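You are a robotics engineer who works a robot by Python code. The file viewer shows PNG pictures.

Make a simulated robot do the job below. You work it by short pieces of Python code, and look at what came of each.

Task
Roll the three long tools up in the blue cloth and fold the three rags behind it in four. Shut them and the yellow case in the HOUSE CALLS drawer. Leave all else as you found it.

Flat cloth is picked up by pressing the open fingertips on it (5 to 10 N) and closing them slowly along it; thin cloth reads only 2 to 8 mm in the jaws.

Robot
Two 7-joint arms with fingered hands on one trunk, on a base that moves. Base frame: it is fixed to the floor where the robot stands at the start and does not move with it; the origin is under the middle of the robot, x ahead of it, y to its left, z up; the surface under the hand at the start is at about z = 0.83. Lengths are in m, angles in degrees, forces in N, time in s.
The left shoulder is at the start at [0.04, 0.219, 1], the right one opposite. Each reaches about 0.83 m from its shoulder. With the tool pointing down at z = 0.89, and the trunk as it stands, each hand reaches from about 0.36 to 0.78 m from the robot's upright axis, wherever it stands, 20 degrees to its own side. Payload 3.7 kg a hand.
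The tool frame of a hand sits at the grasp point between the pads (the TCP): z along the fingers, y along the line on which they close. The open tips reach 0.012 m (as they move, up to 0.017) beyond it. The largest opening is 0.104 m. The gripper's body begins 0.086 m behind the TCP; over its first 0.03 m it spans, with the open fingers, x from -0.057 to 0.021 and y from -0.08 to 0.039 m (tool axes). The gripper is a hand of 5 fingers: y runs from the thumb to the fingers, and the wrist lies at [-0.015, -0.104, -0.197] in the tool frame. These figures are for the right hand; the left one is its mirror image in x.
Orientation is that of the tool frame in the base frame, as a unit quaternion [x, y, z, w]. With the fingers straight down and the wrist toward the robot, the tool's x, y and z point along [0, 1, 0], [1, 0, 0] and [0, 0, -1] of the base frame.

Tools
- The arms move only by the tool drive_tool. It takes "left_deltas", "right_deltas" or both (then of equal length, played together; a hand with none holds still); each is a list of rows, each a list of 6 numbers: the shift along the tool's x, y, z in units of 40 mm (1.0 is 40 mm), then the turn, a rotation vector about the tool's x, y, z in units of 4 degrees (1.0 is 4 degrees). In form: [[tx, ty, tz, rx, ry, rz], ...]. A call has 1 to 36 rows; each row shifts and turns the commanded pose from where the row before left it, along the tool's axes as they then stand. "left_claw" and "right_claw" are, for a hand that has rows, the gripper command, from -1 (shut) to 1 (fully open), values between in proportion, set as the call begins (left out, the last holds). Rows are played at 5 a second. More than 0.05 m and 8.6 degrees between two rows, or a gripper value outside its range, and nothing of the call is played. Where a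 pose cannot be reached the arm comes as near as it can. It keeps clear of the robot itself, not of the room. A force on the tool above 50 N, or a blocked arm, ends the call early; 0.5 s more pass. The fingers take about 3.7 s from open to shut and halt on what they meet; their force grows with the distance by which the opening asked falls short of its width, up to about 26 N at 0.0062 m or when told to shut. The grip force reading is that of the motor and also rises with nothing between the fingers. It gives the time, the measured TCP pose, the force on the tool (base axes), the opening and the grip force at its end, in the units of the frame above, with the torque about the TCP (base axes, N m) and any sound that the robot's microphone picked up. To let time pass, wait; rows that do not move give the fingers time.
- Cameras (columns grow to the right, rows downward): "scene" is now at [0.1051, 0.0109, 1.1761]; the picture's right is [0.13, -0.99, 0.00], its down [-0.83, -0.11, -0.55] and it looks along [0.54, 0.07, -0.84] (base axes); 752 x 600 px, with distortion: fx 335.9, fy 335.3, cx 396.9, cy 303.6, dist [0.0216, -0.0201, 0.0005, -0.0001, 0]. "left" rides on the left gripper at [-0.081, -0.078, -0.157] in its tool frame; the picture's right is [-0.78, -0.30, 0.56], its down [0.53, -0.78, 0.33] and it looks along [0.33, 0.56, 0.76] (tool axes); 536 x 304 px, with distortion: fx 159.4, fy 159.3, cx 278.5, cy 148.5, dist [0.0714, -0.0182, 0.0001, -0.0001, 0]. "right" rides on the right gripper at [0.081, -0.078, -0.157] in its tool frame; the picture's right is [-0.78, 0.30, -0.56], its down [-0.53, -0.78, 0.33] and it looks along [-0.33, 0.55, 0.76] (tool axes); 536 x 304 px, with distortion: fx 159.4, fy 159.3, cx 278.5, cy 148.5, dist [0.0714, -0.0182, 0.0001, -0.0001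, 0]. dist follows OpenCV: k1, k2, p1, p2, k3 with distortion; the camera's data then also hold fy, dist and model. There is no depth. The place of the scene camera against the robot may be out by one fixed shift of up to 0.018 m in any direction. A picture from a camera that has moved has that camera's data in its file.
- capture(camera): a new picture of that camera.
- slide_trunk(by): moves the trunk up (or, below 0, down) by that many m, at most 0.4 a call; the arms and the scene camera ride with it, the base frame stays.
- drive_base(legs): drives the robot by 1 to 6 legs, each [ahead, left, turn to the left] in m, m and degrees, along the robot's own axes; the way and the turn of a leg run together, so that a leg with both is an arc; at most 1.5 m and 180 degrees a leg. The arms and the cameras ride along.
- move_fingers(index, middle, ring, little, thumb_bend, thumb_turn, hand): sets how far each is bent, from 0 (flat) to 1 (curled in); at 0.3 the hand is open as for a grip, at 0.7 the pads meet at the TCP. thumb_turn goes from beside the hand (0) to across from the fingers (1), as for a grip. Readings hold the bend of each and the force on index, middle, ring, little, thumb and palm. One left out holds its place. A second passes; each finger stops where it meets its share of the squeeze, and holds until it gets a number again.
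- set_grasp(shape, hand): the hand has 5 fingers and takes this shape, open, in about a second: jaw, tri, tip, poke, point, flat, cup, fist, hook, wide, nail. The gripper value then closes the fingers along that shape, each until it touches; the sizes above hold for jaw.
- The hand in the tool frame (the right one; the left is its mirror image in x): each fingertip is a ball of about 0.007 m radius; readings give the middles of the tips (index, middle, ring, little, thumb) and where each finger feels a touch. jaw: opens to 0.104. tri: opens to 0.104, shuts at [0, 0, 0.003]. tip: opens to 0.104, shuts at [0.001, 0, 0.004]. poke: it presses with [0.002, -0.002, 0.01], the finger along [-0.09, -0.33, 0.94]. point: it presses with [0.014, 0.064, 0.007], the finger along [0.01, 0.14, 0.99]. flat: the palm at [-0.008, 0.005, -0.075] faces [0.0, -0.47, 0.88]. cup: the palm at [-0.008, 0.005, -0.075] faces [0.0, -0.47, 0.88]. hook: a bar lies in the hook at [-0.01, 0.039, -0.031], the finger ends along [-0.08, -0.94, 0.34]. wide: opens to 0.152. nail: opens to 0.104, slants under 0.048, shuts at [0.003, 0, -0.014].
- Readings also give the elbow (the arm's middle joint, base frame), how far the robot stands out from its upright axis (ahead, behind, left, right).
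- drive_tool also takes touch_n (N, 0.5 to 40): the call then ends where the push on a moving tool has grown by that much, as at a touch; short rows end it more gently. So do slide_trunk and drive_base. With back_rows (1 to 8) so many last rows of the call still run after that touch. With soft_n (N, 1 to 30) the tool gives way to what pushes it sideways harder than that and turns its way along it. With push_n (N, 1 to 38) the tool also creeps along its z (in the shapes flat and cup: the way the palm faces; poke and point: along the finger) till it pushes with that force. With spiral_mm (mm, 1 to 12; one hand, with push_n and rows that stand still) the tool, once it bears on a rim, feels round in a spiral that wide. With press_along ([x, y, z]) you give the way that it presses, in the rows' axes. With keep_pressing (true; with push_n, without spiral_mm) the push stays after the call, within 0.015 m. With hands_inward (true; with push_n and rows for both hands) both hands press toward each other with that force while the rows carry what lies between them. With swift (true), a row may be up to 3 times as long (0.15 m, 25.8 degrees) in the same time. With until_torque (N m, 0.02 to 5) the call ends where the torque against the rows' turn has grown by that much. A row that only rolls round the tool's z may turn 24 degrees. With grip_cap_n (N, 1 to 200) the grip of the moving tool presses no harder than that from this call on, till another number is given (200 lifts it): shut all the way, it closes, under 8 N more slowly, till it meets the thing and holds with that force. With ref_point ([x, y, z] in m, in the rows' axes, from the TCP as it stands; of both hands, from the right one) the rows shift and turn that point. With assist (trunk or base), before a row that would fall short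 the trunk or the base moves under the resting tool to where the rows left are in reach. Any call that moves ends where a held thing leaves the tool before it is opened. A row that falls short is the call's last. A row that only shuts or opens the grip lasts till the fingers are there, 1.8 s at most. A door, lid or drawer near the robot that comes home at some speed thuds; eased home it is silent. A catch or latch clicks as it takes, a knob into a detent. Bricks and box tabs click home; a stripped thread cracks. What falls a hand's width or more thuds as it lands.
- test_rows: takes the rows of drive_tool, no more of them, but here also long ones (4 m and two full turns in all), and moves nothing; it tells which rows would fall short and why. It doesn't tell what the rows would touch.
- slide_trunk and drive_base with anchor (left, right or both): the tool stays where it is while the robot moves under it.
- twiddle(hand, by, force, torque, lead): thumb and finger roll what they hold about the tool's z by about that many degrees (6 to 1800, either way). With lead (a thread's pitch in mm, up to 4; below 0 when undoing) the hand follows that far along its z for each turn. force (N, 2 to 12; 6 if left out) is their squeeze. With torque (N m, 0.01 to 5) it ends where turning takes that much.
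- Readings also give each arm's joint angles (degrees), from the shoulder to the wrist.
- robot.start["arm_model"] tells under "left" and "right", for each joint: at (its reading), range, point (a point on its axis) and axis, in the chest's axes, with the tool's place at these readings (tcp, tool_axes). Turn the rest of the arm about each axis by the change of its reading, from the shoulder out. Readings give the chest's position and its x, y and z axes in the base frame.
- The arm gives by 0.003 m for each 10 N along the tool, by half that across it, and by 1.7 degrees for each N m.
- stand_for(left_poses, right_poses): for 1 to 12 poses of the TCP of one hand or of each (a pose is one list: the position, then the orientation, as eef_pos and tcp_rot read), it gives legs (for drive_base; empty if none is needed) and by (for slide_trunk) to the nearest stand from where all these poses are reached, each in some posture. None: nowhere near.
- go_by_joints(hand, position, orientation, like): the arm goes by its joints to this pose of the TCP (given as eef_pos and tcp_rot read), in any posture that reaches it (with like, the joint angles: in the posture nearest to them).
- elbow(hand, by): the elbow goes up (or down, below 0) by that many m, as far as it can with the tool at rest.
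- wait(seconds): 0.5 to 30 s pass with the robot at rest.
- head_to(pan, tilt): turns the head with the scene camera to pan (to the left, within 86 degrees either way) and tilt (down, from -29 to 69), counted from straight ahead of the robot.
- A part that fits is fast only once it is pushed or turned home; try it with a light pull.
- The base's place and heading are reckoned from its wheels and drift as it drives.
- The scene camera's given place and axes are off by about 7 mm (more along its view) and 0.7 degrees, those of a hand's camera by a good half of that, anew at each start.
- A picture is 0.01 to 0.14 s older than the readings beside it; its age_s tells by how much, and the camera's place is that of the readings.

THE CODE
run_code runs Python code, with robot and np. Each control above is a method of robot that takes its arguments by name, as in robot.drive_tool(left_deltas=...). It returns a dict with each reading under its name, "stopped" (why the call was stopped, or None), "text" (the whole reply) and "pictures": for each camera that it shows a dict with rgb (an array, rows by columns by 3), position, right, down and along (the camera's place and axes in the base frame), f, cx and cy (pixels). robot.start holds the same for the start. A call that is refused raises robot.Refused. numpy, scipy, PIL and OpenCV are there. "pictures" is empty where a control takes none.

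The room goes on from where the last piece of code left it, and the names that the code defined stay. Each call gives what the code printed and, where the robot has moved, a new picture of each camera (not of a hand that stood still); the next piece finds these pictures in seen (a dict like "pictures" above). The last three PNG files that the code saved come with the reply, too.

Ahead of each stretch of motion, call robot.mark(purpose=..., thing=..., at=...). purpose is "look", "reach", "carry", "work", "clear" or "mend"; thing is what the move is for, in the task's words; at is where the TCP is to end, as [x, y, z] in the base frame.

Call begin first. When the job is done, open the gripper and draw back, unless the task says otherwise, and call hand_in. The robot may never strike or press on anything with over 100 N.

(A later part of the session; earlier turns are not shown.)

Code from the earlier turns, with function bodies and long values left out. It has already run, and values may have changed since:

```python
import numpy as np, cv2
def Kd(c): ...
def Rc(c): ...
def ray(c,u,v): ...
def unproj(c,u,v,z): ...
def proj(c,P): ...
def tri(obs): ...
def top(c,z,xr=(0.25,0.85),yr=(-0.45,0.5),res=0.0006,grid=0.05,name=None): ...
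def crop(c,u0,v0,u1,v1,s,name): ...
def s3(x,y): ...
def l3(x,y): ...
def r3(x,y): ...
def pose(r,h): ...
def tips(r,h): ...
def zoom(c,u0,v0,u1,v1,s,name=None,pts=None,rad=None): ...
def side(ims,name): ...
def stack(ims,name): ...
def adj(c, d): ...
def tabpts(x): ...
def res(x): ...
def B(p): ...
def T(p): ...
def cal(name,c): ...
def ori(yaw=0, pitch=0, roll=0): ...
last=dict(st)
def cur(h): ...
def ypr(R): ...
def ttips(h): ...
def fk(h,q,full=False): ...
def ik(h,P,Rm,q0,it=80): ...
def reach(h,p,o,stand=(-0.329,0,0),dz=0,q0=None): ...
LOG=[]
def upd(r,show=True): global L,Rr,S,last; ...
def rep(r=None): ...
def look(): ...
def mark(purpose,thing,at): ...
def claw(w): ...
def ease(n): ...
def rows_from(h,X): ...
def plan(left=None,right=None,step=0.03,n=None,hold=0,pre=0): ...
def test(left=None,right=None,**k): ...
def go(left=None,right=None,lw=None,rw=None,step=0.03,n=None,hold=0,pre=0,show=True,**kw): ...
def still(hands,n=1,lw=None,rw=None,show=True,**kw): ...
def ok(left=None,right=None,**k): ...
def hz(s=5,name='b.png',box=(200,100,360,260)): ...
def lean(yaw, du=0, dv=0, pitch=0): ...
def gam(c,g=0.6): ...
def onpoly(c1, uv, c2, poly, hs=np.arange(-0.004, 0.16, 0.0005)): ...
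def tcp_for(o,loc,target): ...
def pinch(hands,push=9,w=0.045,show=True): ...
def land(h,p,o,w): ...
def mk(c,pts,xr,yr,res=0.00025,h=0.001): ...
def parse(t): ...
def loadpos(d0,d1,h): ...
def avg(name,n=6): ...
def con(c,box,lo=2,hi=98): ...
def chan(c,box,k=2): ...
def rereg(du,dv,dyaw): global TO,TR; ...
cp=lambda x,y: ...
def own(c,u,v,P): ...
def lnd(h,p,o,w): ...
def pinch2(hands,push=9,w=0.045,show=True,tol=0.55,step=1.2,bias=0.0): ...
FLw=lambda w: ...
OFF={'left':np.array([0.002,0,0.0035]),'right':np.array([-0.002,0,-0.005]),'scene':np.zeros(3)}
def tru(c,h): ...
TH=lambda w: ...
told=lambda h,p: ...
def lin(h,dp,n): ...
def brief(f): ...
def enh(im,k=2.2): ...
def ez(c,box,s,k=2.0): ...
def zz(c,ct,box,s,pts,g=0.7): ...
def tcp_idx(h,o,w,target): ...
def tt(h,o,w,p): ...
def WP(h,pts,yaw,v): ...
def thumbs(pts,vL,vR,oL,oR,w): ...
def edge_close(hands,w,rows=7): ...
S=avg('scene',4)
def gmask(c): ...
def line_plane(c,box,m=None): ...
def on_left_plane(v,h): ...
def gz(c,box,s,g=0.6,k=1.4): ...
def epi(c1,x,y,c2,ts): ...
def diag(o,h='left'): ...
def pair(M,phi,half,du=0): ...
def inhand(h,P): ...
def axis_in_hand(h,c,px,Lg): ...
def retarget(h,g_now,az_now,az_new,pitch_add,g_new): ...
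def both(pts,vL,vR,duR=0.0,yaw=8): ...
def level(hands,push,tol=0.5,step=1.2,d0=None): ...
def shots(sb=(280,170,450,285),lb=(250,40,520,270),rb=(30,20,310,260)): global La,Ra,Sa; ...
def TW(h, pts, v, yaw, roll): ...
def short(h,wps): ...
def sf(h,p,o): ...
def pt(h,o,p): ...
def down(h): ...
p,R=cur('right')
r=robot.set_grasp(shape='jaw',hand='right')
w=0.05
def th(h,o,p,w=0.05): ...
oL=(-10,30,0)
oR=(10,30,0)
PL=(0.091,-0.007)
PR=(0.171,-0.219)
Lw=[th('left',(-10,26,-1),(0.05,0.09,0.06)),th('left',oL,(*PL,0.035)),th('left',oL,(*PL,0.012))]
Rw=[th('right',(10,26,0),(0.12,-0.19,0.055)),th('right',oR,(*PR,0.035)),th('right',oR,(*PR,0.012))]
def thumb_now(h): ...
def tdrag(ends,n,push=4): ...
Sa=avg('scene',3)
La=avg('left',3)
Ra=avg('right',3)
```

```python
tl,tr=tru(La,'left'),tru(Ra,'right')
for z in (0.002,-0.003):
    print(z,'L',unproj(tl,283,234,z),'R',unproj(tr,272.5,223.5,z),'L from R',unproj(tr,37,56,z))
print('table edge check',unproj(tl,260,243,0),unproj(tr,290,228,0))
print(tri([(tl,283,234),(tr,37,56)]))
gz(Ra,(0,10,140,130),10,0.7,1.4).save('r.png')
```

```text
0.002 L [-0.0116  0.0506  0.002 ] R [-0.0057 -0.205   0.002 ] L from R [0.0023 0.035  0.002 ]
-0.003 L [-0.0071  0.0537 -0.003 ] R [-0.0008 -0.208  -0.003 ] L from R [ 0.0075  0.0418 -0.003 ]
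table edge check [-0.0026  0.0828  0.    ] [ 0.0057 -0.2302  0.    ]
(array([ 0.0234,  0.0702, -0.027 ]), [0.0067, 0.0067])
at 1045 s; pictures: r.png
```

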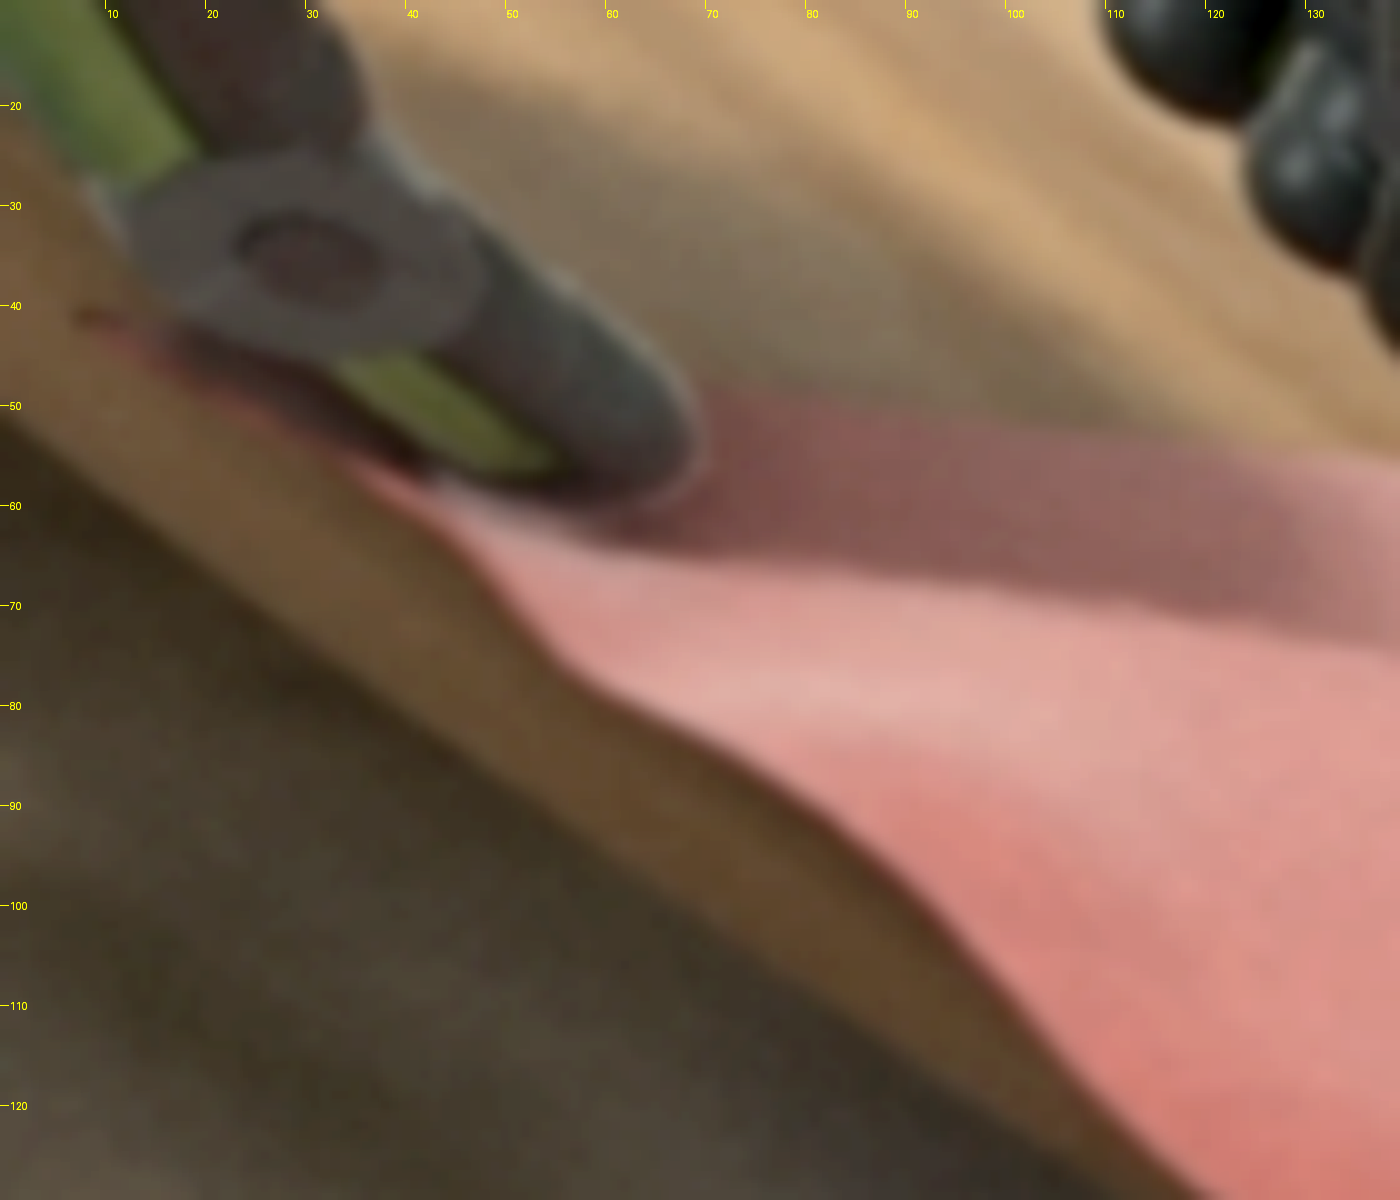

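```python
tdrag({'left':(-0.003,0.035),'right':(-0.003,-0.192)},3)
w=0.045;oL=(-9,46,0);oR=(9,46,0);vL,vR=0.040,-0.195
Lw,Rw=thumbs([(-0.027,0.02),(-0.04,0.003),(-0.034,-0.019)],vL,vR,oL,oR,w)
Lw=[th('left',(-10,32,0),(-0.006,0.036,0.018))]+Lw; Rw=[th('right',(10,32,0),(-0.006,-0.193,0.018))]+Rw
if ok(Lw,Rw):
    mark('reach','red rag',Lw[-1][0])
    go(Lw,Rw,lw=w,rw=w,n=9)
La=avg('left',3);Ra=avg('right',3)
def edgeview(vL,vR,name='r.png'):
    tl,tr=tru(La,'left'),tru(Ra,'right')
    pl=np.array([[0,vL+d,0] for d in np.arange(-0.06,0.07,0.02)]);pr=np.array([[0,vR+d,0] for d in np.arange(-0.06,0.07,0.02)])
    side([enh(zoom(gam(tl,0.8),230,120,350,240,7,pts=pl),1.4),enh(zoom(gam(tr,0.7),200,120,320,240,7,pts=pr),1.4)],name)
edgeview(vL,vR)
```

```text
t1046.0 L [0.0216 0.0317 0.0229] [-9.7 29.9 -0.2] F [-0.3  1.   0.4] w 0.0575 g 0.1 ff [0.0, 0.0, 0.0, 0.0, 0.0, 0.0] q [  80   31 -103  124    4  -82   98]
 t1046.0 R [ 0.026  -0.1866  0.0316] [10.  29.9  0.3] F [-1.1 -0.2  1.3] w 0.0537 g 0.0 ff [0.0, 0.0, 0.0, 0.1, 0.0, 0.0] q [ 68  64 -89 131   3 -57  84]
   left joints allow a turn about the tool's z of : [90.0, -80.0]
   right joints allow a turn about the tool's z of : [100.0, -50.0]
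left [-0.0071  0.0359  0.004 ]
right [-0.0063 -0.1908  0.0054]
 t1049.0 L [-0.0172  0.0367  0.0007] [-9.3 45.9  0.2] F [-0.1  1.4  0.2] w 0.0448 g 0.0 ff [0.0, 0.1, 0.1, 0.0, 0.0, 0.1] q [  70   30 -114  127  -28  -94  106]
 t1049.0 R [-0.0131 -0.1916  0.0103] [ 9.1 46.1 -0.3] F [-0.3 -0.4  0.1] w 0.0448 g 0.1 ff [0.0, 0.1, 0.0, 0.0, 0.0, 0.0] q [ 49  66 -91 134 -39 -63 103]
   left joints allow a turn about the tool's z of : [110.0, -90.0]
   right joints allow a turn about the tool's z of : [120.0, -80.0]
at 1049 s; pictures: scene, right, left, r.png
```

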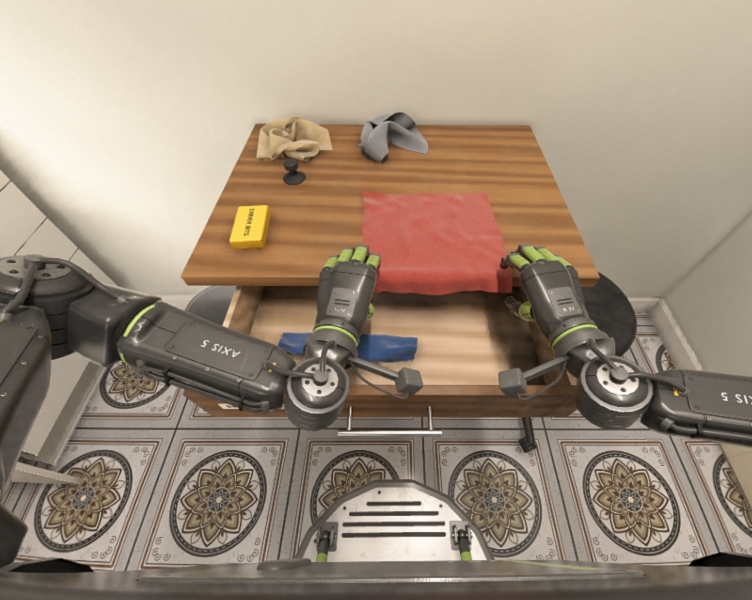

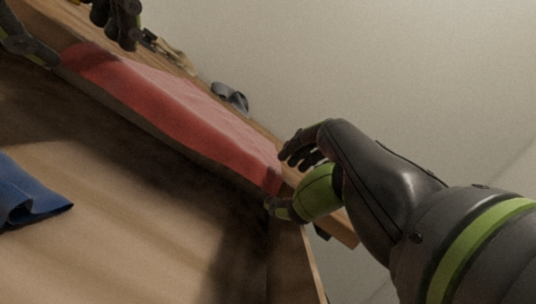

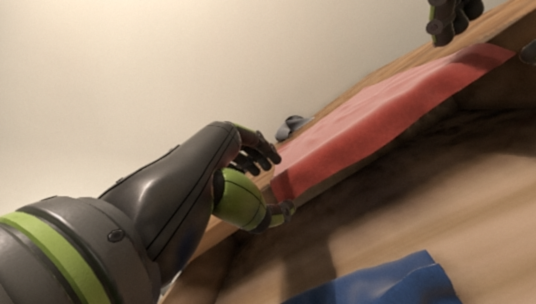

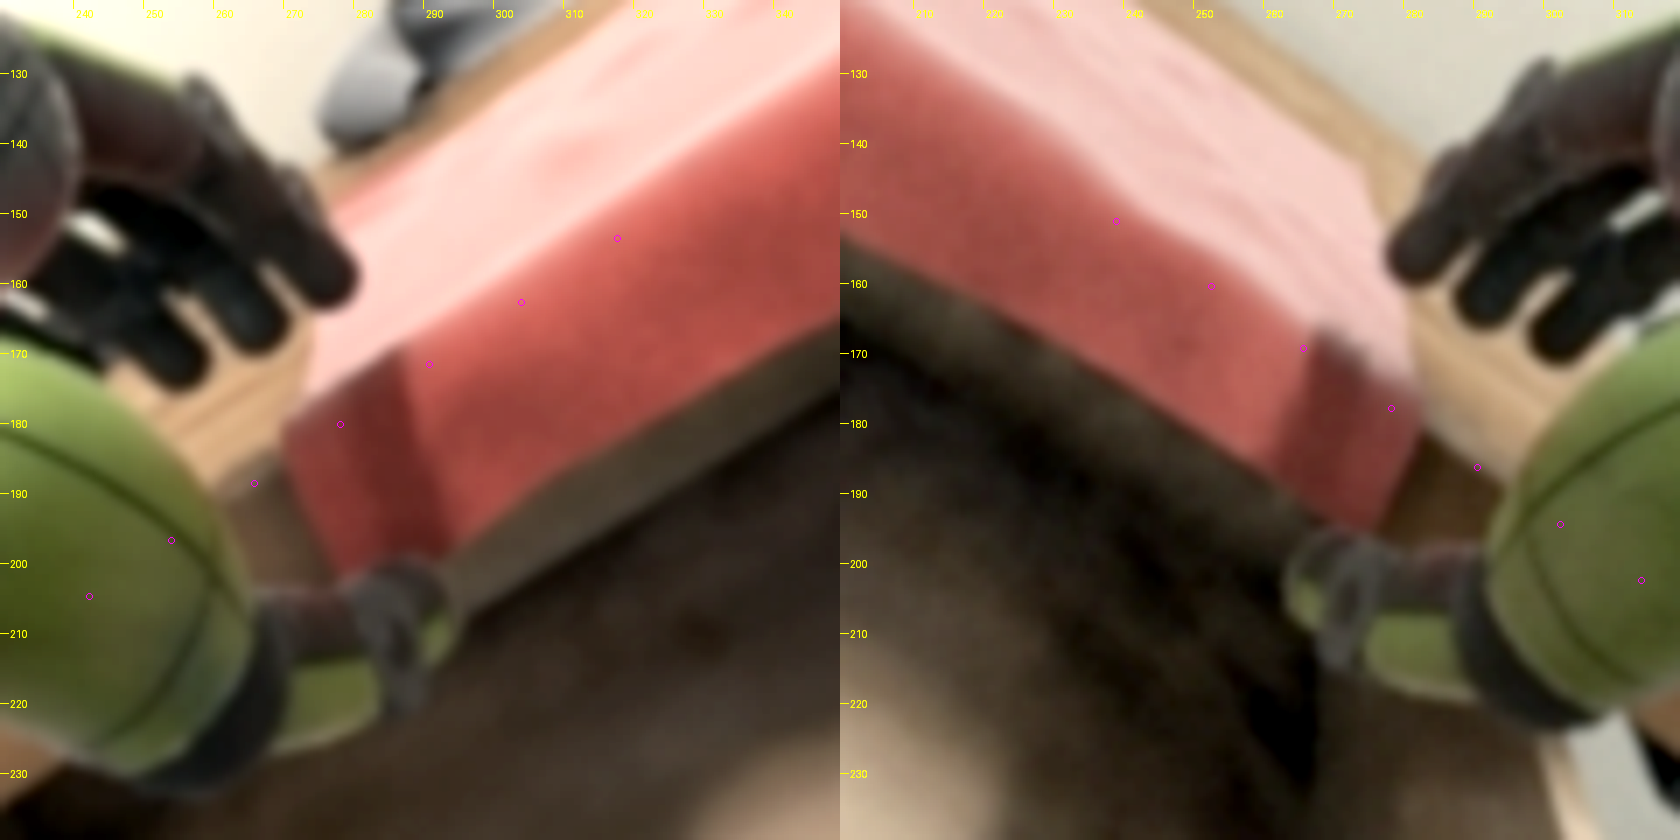

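```python
tl,tr=tru(La,'left'),tru(Ra,'right')
side([gz(La,(470,20,536,90),12,0.7,1.5),gz(Ra,(20,20,100,90),12,0.6,1.5)],'r.png')
def on_u(c,x,y,u):
    o,r=ray(c,x,y); return np.round(o+r*(u-o[0])/r[0],4)
for u in (-0.005,-0.012,-0.02): print(u,on_u(tl,297,197,u),on_u(tr,262,190,u),on_u(tl,277,199,u),on_u(tr,275,195,u))
print(tri([(tl,514,55),(tr,273,198)]))
print(unproj(Sa,360,190,0.002))
look();print(unproj(S,364,192.5,0.002),unproj(S,487,193,0.002))
```

```text
-0.005 [-0.005   0.0325 -0.0301] [-0.005  -0.1864 -0.0234] [-0.005  0.055 -0.018] [-0.005  -0.2039 -0.0195]
-0.012 [-0.012   0.0305 -0.0268] [-0.012  -0.1845 -0.0204] [-0.012   0.0521 -0.0151] [-0.012  -0.2014 -0.0166]
-0.02 [-0.02    0.0283 -0.023 ] [-0.02   -0.1824 -0.017 ] [-0.02    0.0489 -0.0118] [-0.02   -0.1985 -0.0134]
(array([-0.0221, -0.1981, -0.0166]), [0.0002, 0.0002])
[0.2283 0.0652 0.002 ]
[0.2233 0.0568 0.002 ] [ 0.2236 -0.1957  0.002 ]
at 1049 s; pictures: r.png
```

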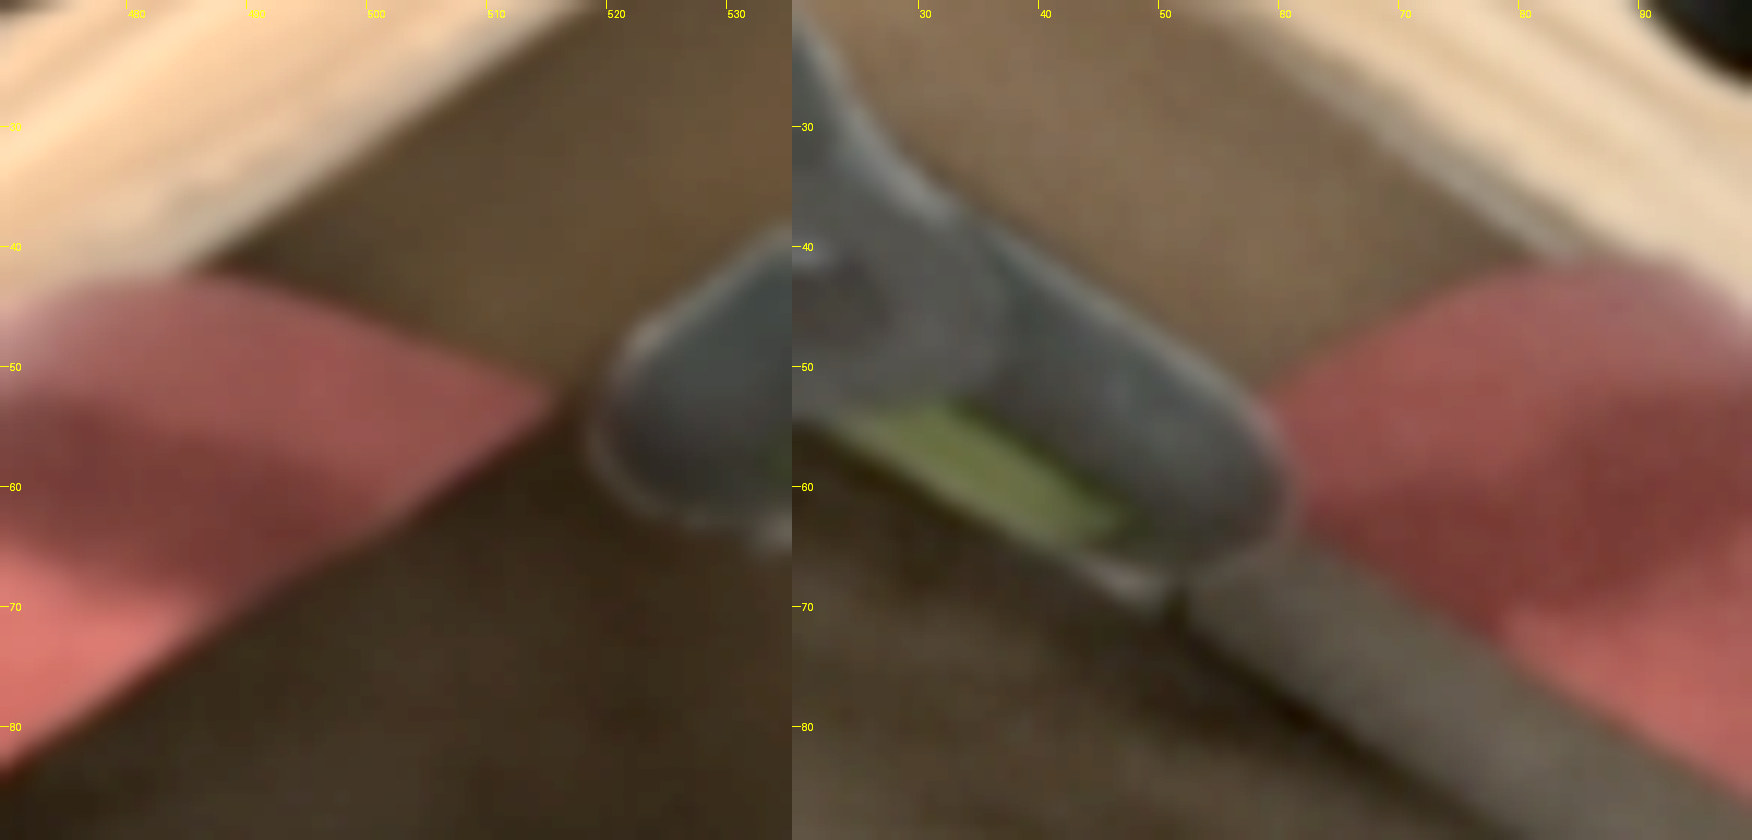

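```python
vL,vR=0.041,-0.192
Lw,Rw=thumbs([(-0.029,-0.031),(-0.015,-0.03),(-0.0135,-0.015),(-0.019,-0.001)],vL,vR,oL,oR,w)
if ok(Lw,Rw):
    go(Lw,Rw,n=8,show=False)
    edge_close(['left','right'],w)
La=avg('left',3);Ra=avg('right',3)
side([gz(La,(230,130,350,250),7,0.8,1.4),gz(Ra,(200,130,320,250),7,0.7,1.4)],'r.png')
side([gz(La,(440,0,536,100),9,0.7,1.5),gz(Ra,(20,0,130,100),9,0.6,1.5)],'l.png')
```

```text
t1054.1 L [-0.0143  0.0401  0.0068] [-8.9 46.4 -0.2] F [-0.1  1.2  0.2] w 0.0 g 13.3 ff [0.1, 0.0, 0.0, 0.0, 0.1, 0.1] q [  70   30 -114  127  -27  -95  106]
 t1054.1 R [-0.0102 -0.1906  0.0151] [ 9.2 46.   0.3] F [-0.4 -0.3  0.4] w 0.0 g 26.0 ff [0.0, 0.0, 0.1, 0.0, 0.0, 0.0] q [ 50  66 -91 134 -38 -63 103]
   left_mean force : [0.14, 1.23, 0.16]
   right_mean force : [-0.43, -0.2, 0.32]
   left joints allow a turn about the tool's z of : [110.0, -90.0]
   right joints allow a turn about the tool's z of : [120.0, -80.0]
at 1054 s; pictures: scene, right, left, r.png, l.png
```

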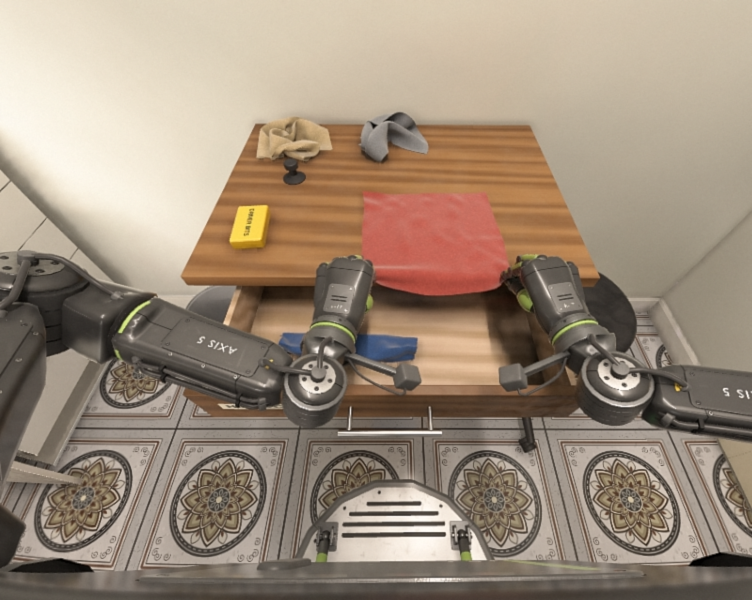

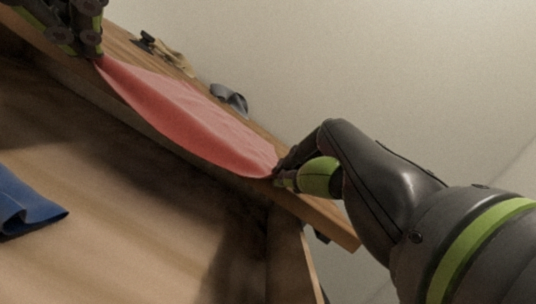

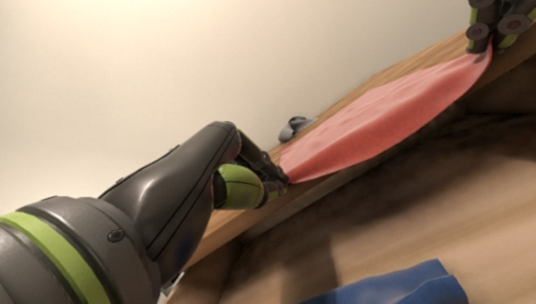

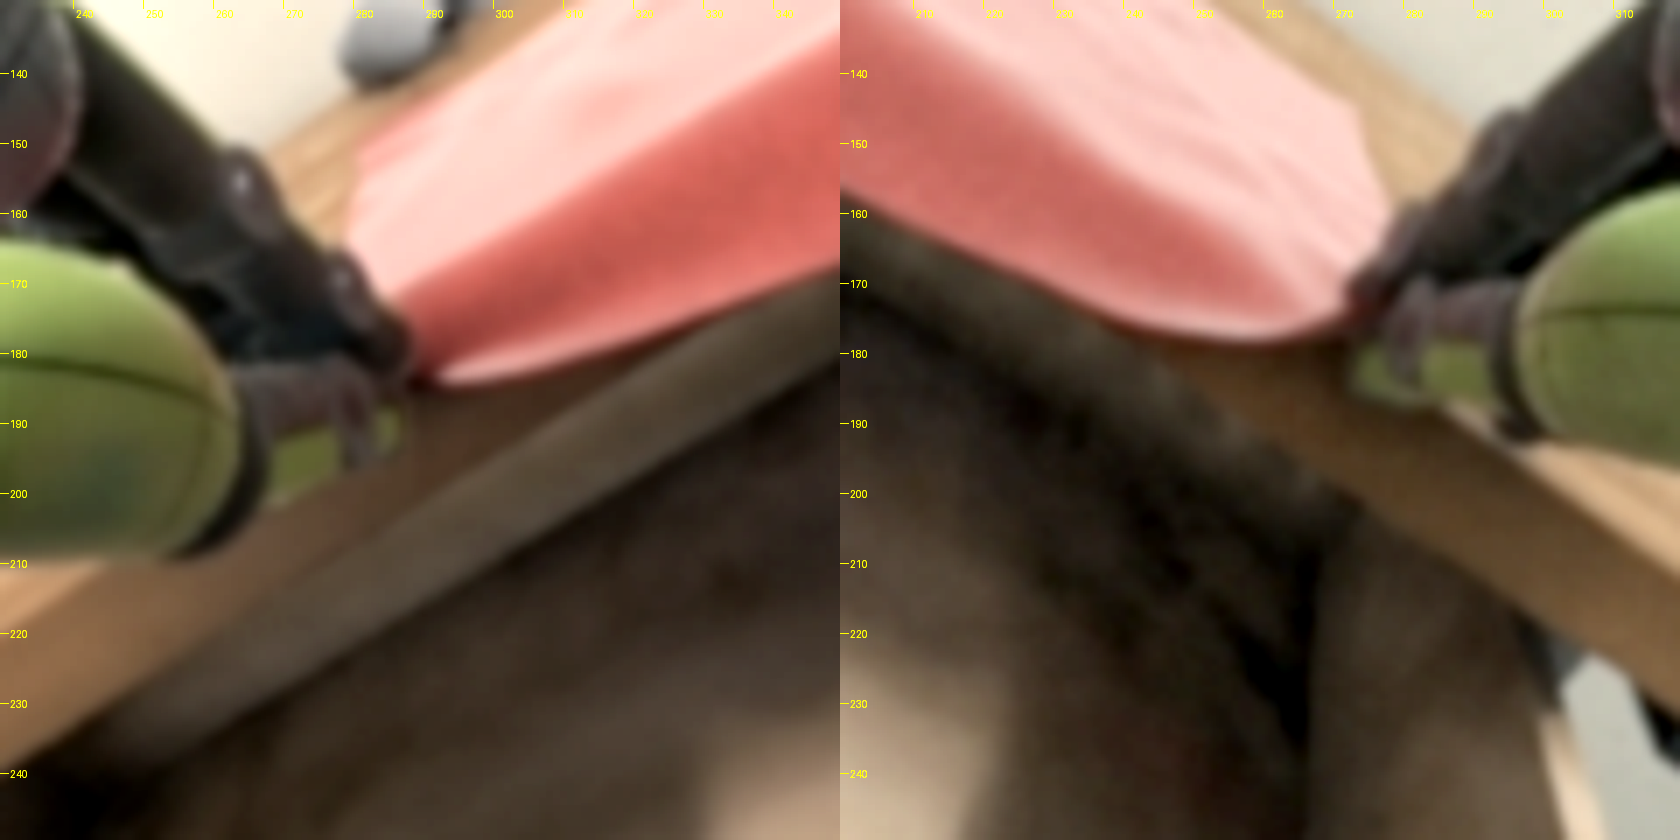

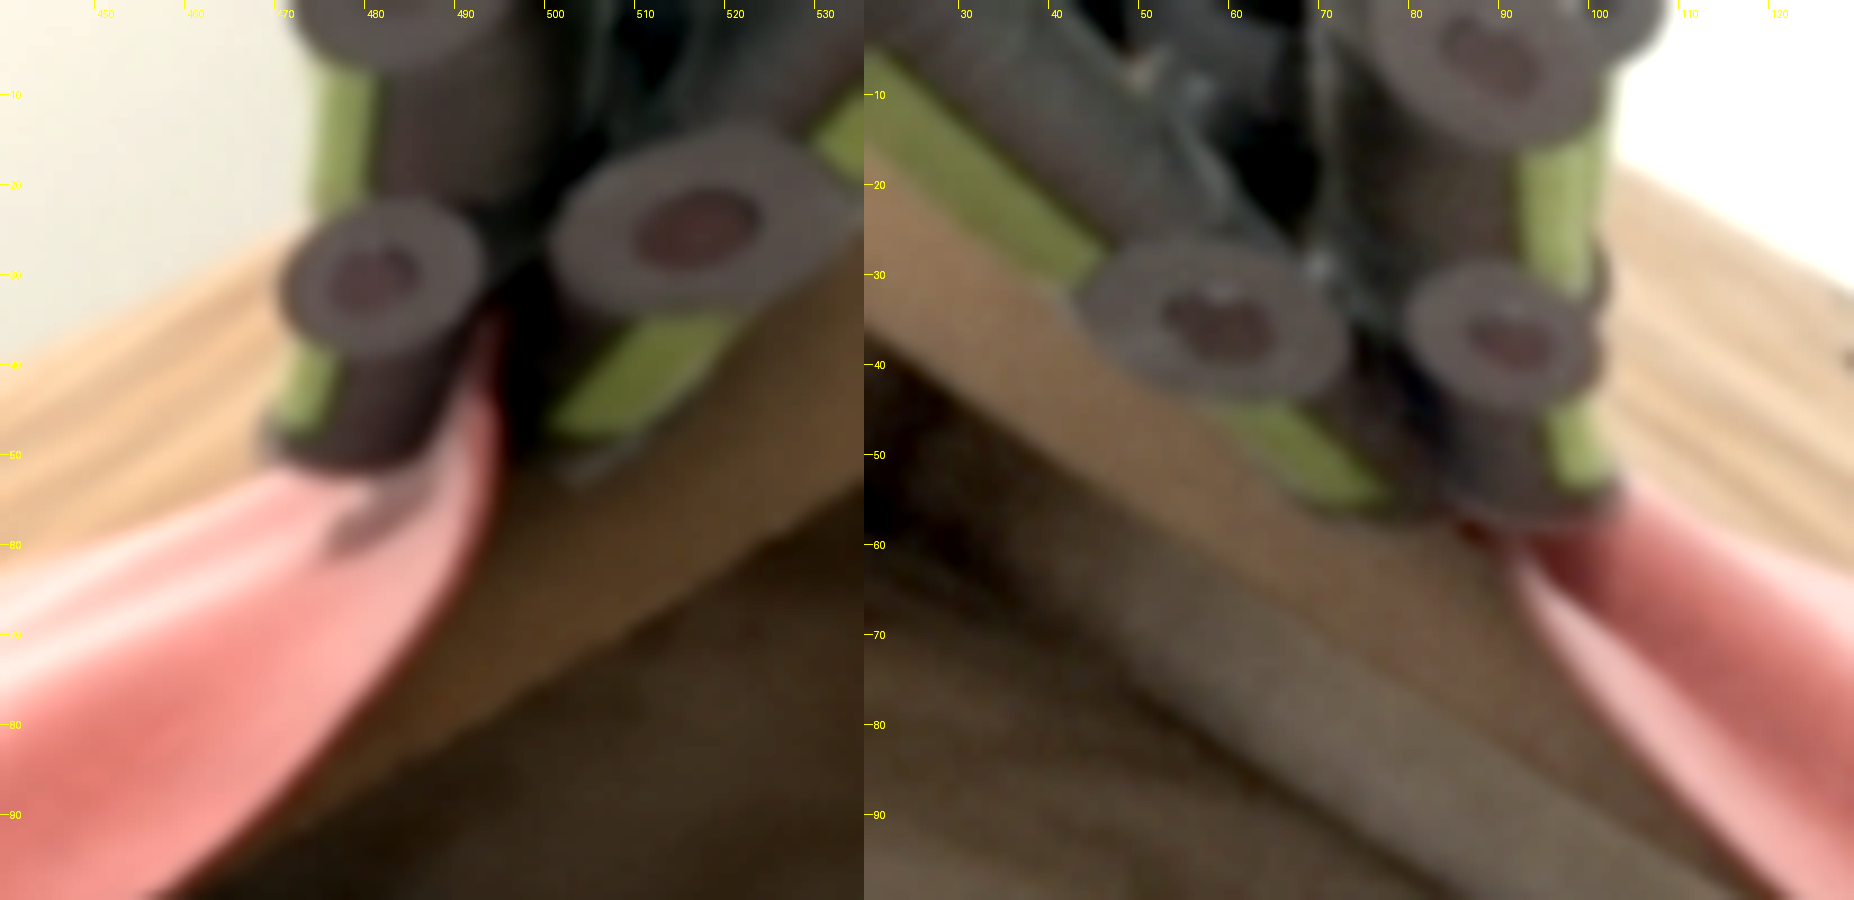

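```python
r=robot.wait(seconds=0.6); upd(r)
print(np.array(last['left_fingertips'])); print(np.array(last['right_fingertips']))
La=avg('left',5);Ra=avg('right',5);Sa=avg('scene',3)
side([gz(La,(255,155,315,215),14,0.5,1.6),gz(Ra,(50,20,120,80),14,0.45,1.6)],'r.png')
```

```text
t1056.2 L [-0.0144  0.0401  0.0068] [-8.9 46.4 -0.2] F [-0.   1.2  0.2] w 0.0 g 26.2 ff [0.1, 0.0, 0.1, 0.0, 0.1, 0.1] q [  71   30 -114  127  -27  -95  106]
 t1056.2 R [-0.0102 -0.1906  0.0152] [ 9.2 46.1  0.2] F [-0.3 -0.4  0.7] w 0.0 g 25.9 ff [0.0, 0.0, 0.0, 0.0, 0.1, 0.1] q [ 50  66 -91 134 -38 -63 103]
   left_mean force : [0.16, 1.14, 0.16]
   right_mean force : [-0.42, -0.28, 0.59]
[[-0.0061  0.0007  0.0038]
 [ 0.0116  0.0023  0.0054]
 [ 0.0282  0.0006 -0.0002]
 [ 0.0437  0.0024 -0.0122]
 [ 0.0031 -0.0003  0.0018]]
[[ 0.0062  0.0062  0.0051]
 [-0.0103  0.001   0.003 ]
 [-0.027  -0.0017  0.0002]
 [-0.043   0.0021 -0.012 ]
 [ 0.     -0.003   0.0032]]
at 1056 s; pictures: scene, r.png
```

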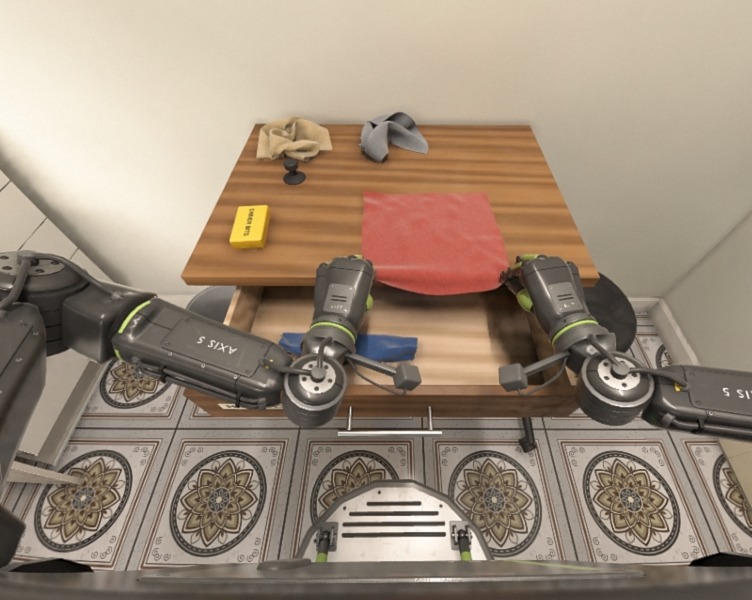

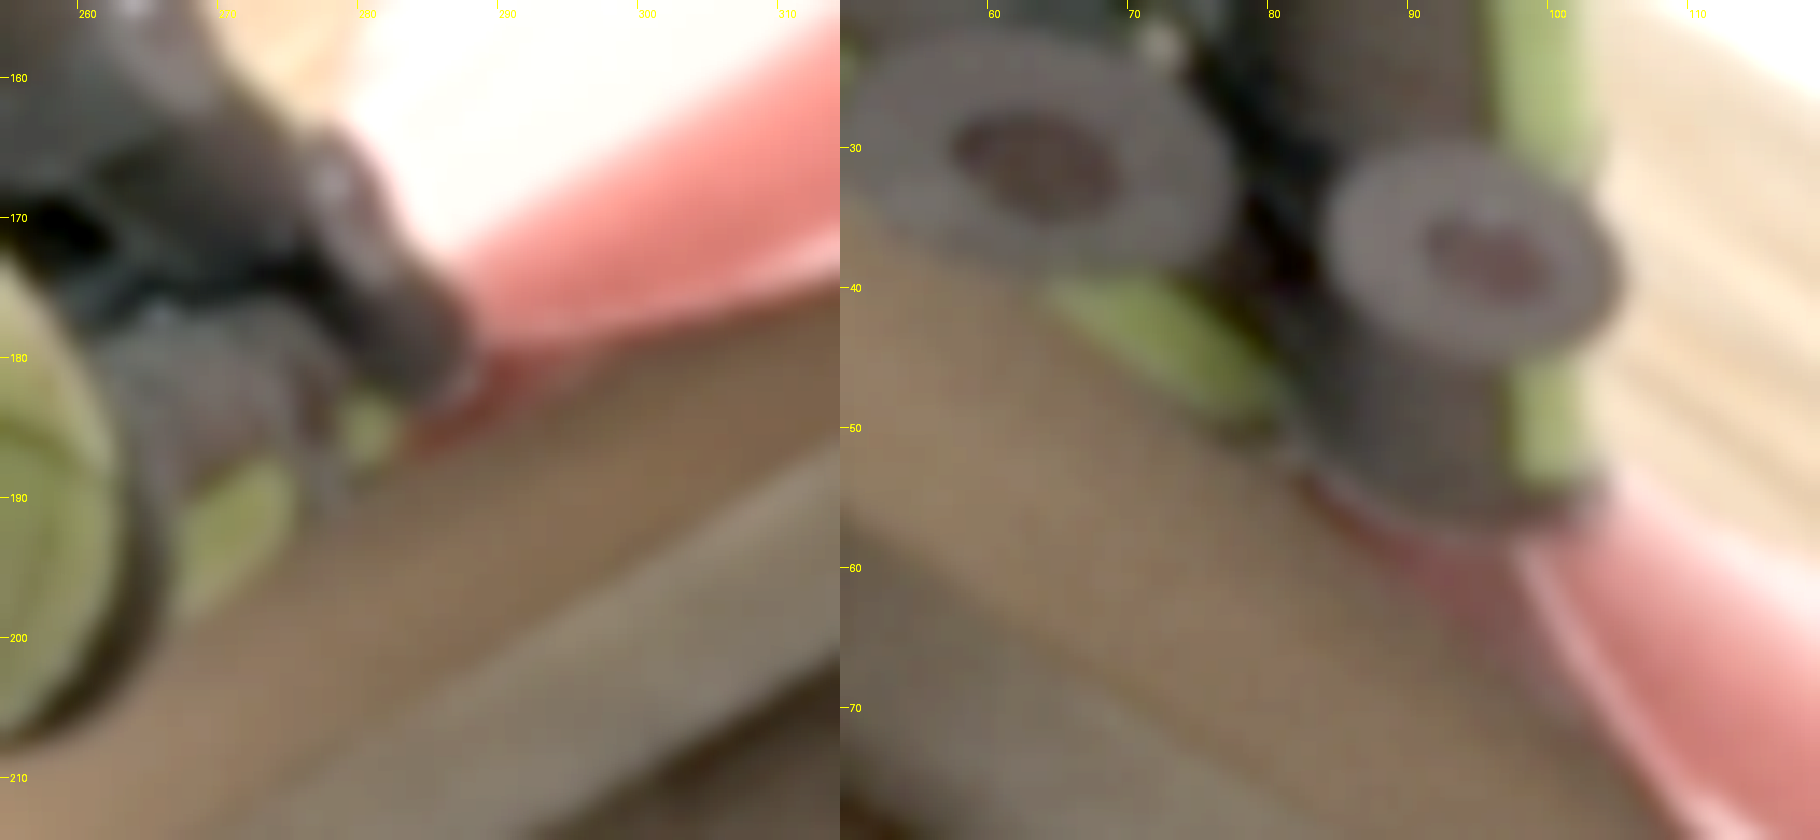

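```python
def PW(h,pts,v,yaw,roll=0):
    s=1 if h=='right' else -1
    return [(told(h,np.array([u,v,z])),(s*yaw,p,s*roll)) for u,z,p in pts]
ptsA=[(0.005,0.04,40),(0.05,0.072,28),(0.10,0.082,15)]
ptsB=[(0.15,0.068,3),(0.19,0.04,-6),(0.205,0.02,-10)]
vL,vR=0.040,-0.187
print(ok(PW('left',ptsA+ptsB,vL,9,3),PW('right',ptsA+ptsB,vR,9,3)))
mark('work','red rag',(0.205,vL,0.02))
go(PW('left',ptsA,vL,9,1),PW('right',ptsA,vR,9,1),step=0.025)
shots(sb=(330,160,540,300),lb=(240,20,536,280),rb=(10,10,310,280))
```

```text
True
 t1058.5 L [0.0983 0.0399 0.0782] [-9.  14.9 -0.9] F [-0.   1.3  0. ] w 0.0 g 25.9 ff [0.1, 0.1, 0.0, 0.0, 0.1, 0.0] q [ 92  30 -95 105  40 -68  79]
 t1058.5 R [ 0.1013 -0.1867  0.0876] [ 8.9 15.   1. ] F [ 0.1 -0.6 -0.3] w 0.0 g 26.2 ff [0.0, 0.1, 0.1, 0.1, 0.1, 0.0] q [ 86  53 -85 110  45 -59  60]
   left joints allow a turn about the tool's z of : [190.0, -130.0]
   right joints allow a turn about the tool's z of : [130.0, -190.0]
at 1059 s; pictures: scene, right, left, s.png, l.png, r.png
```

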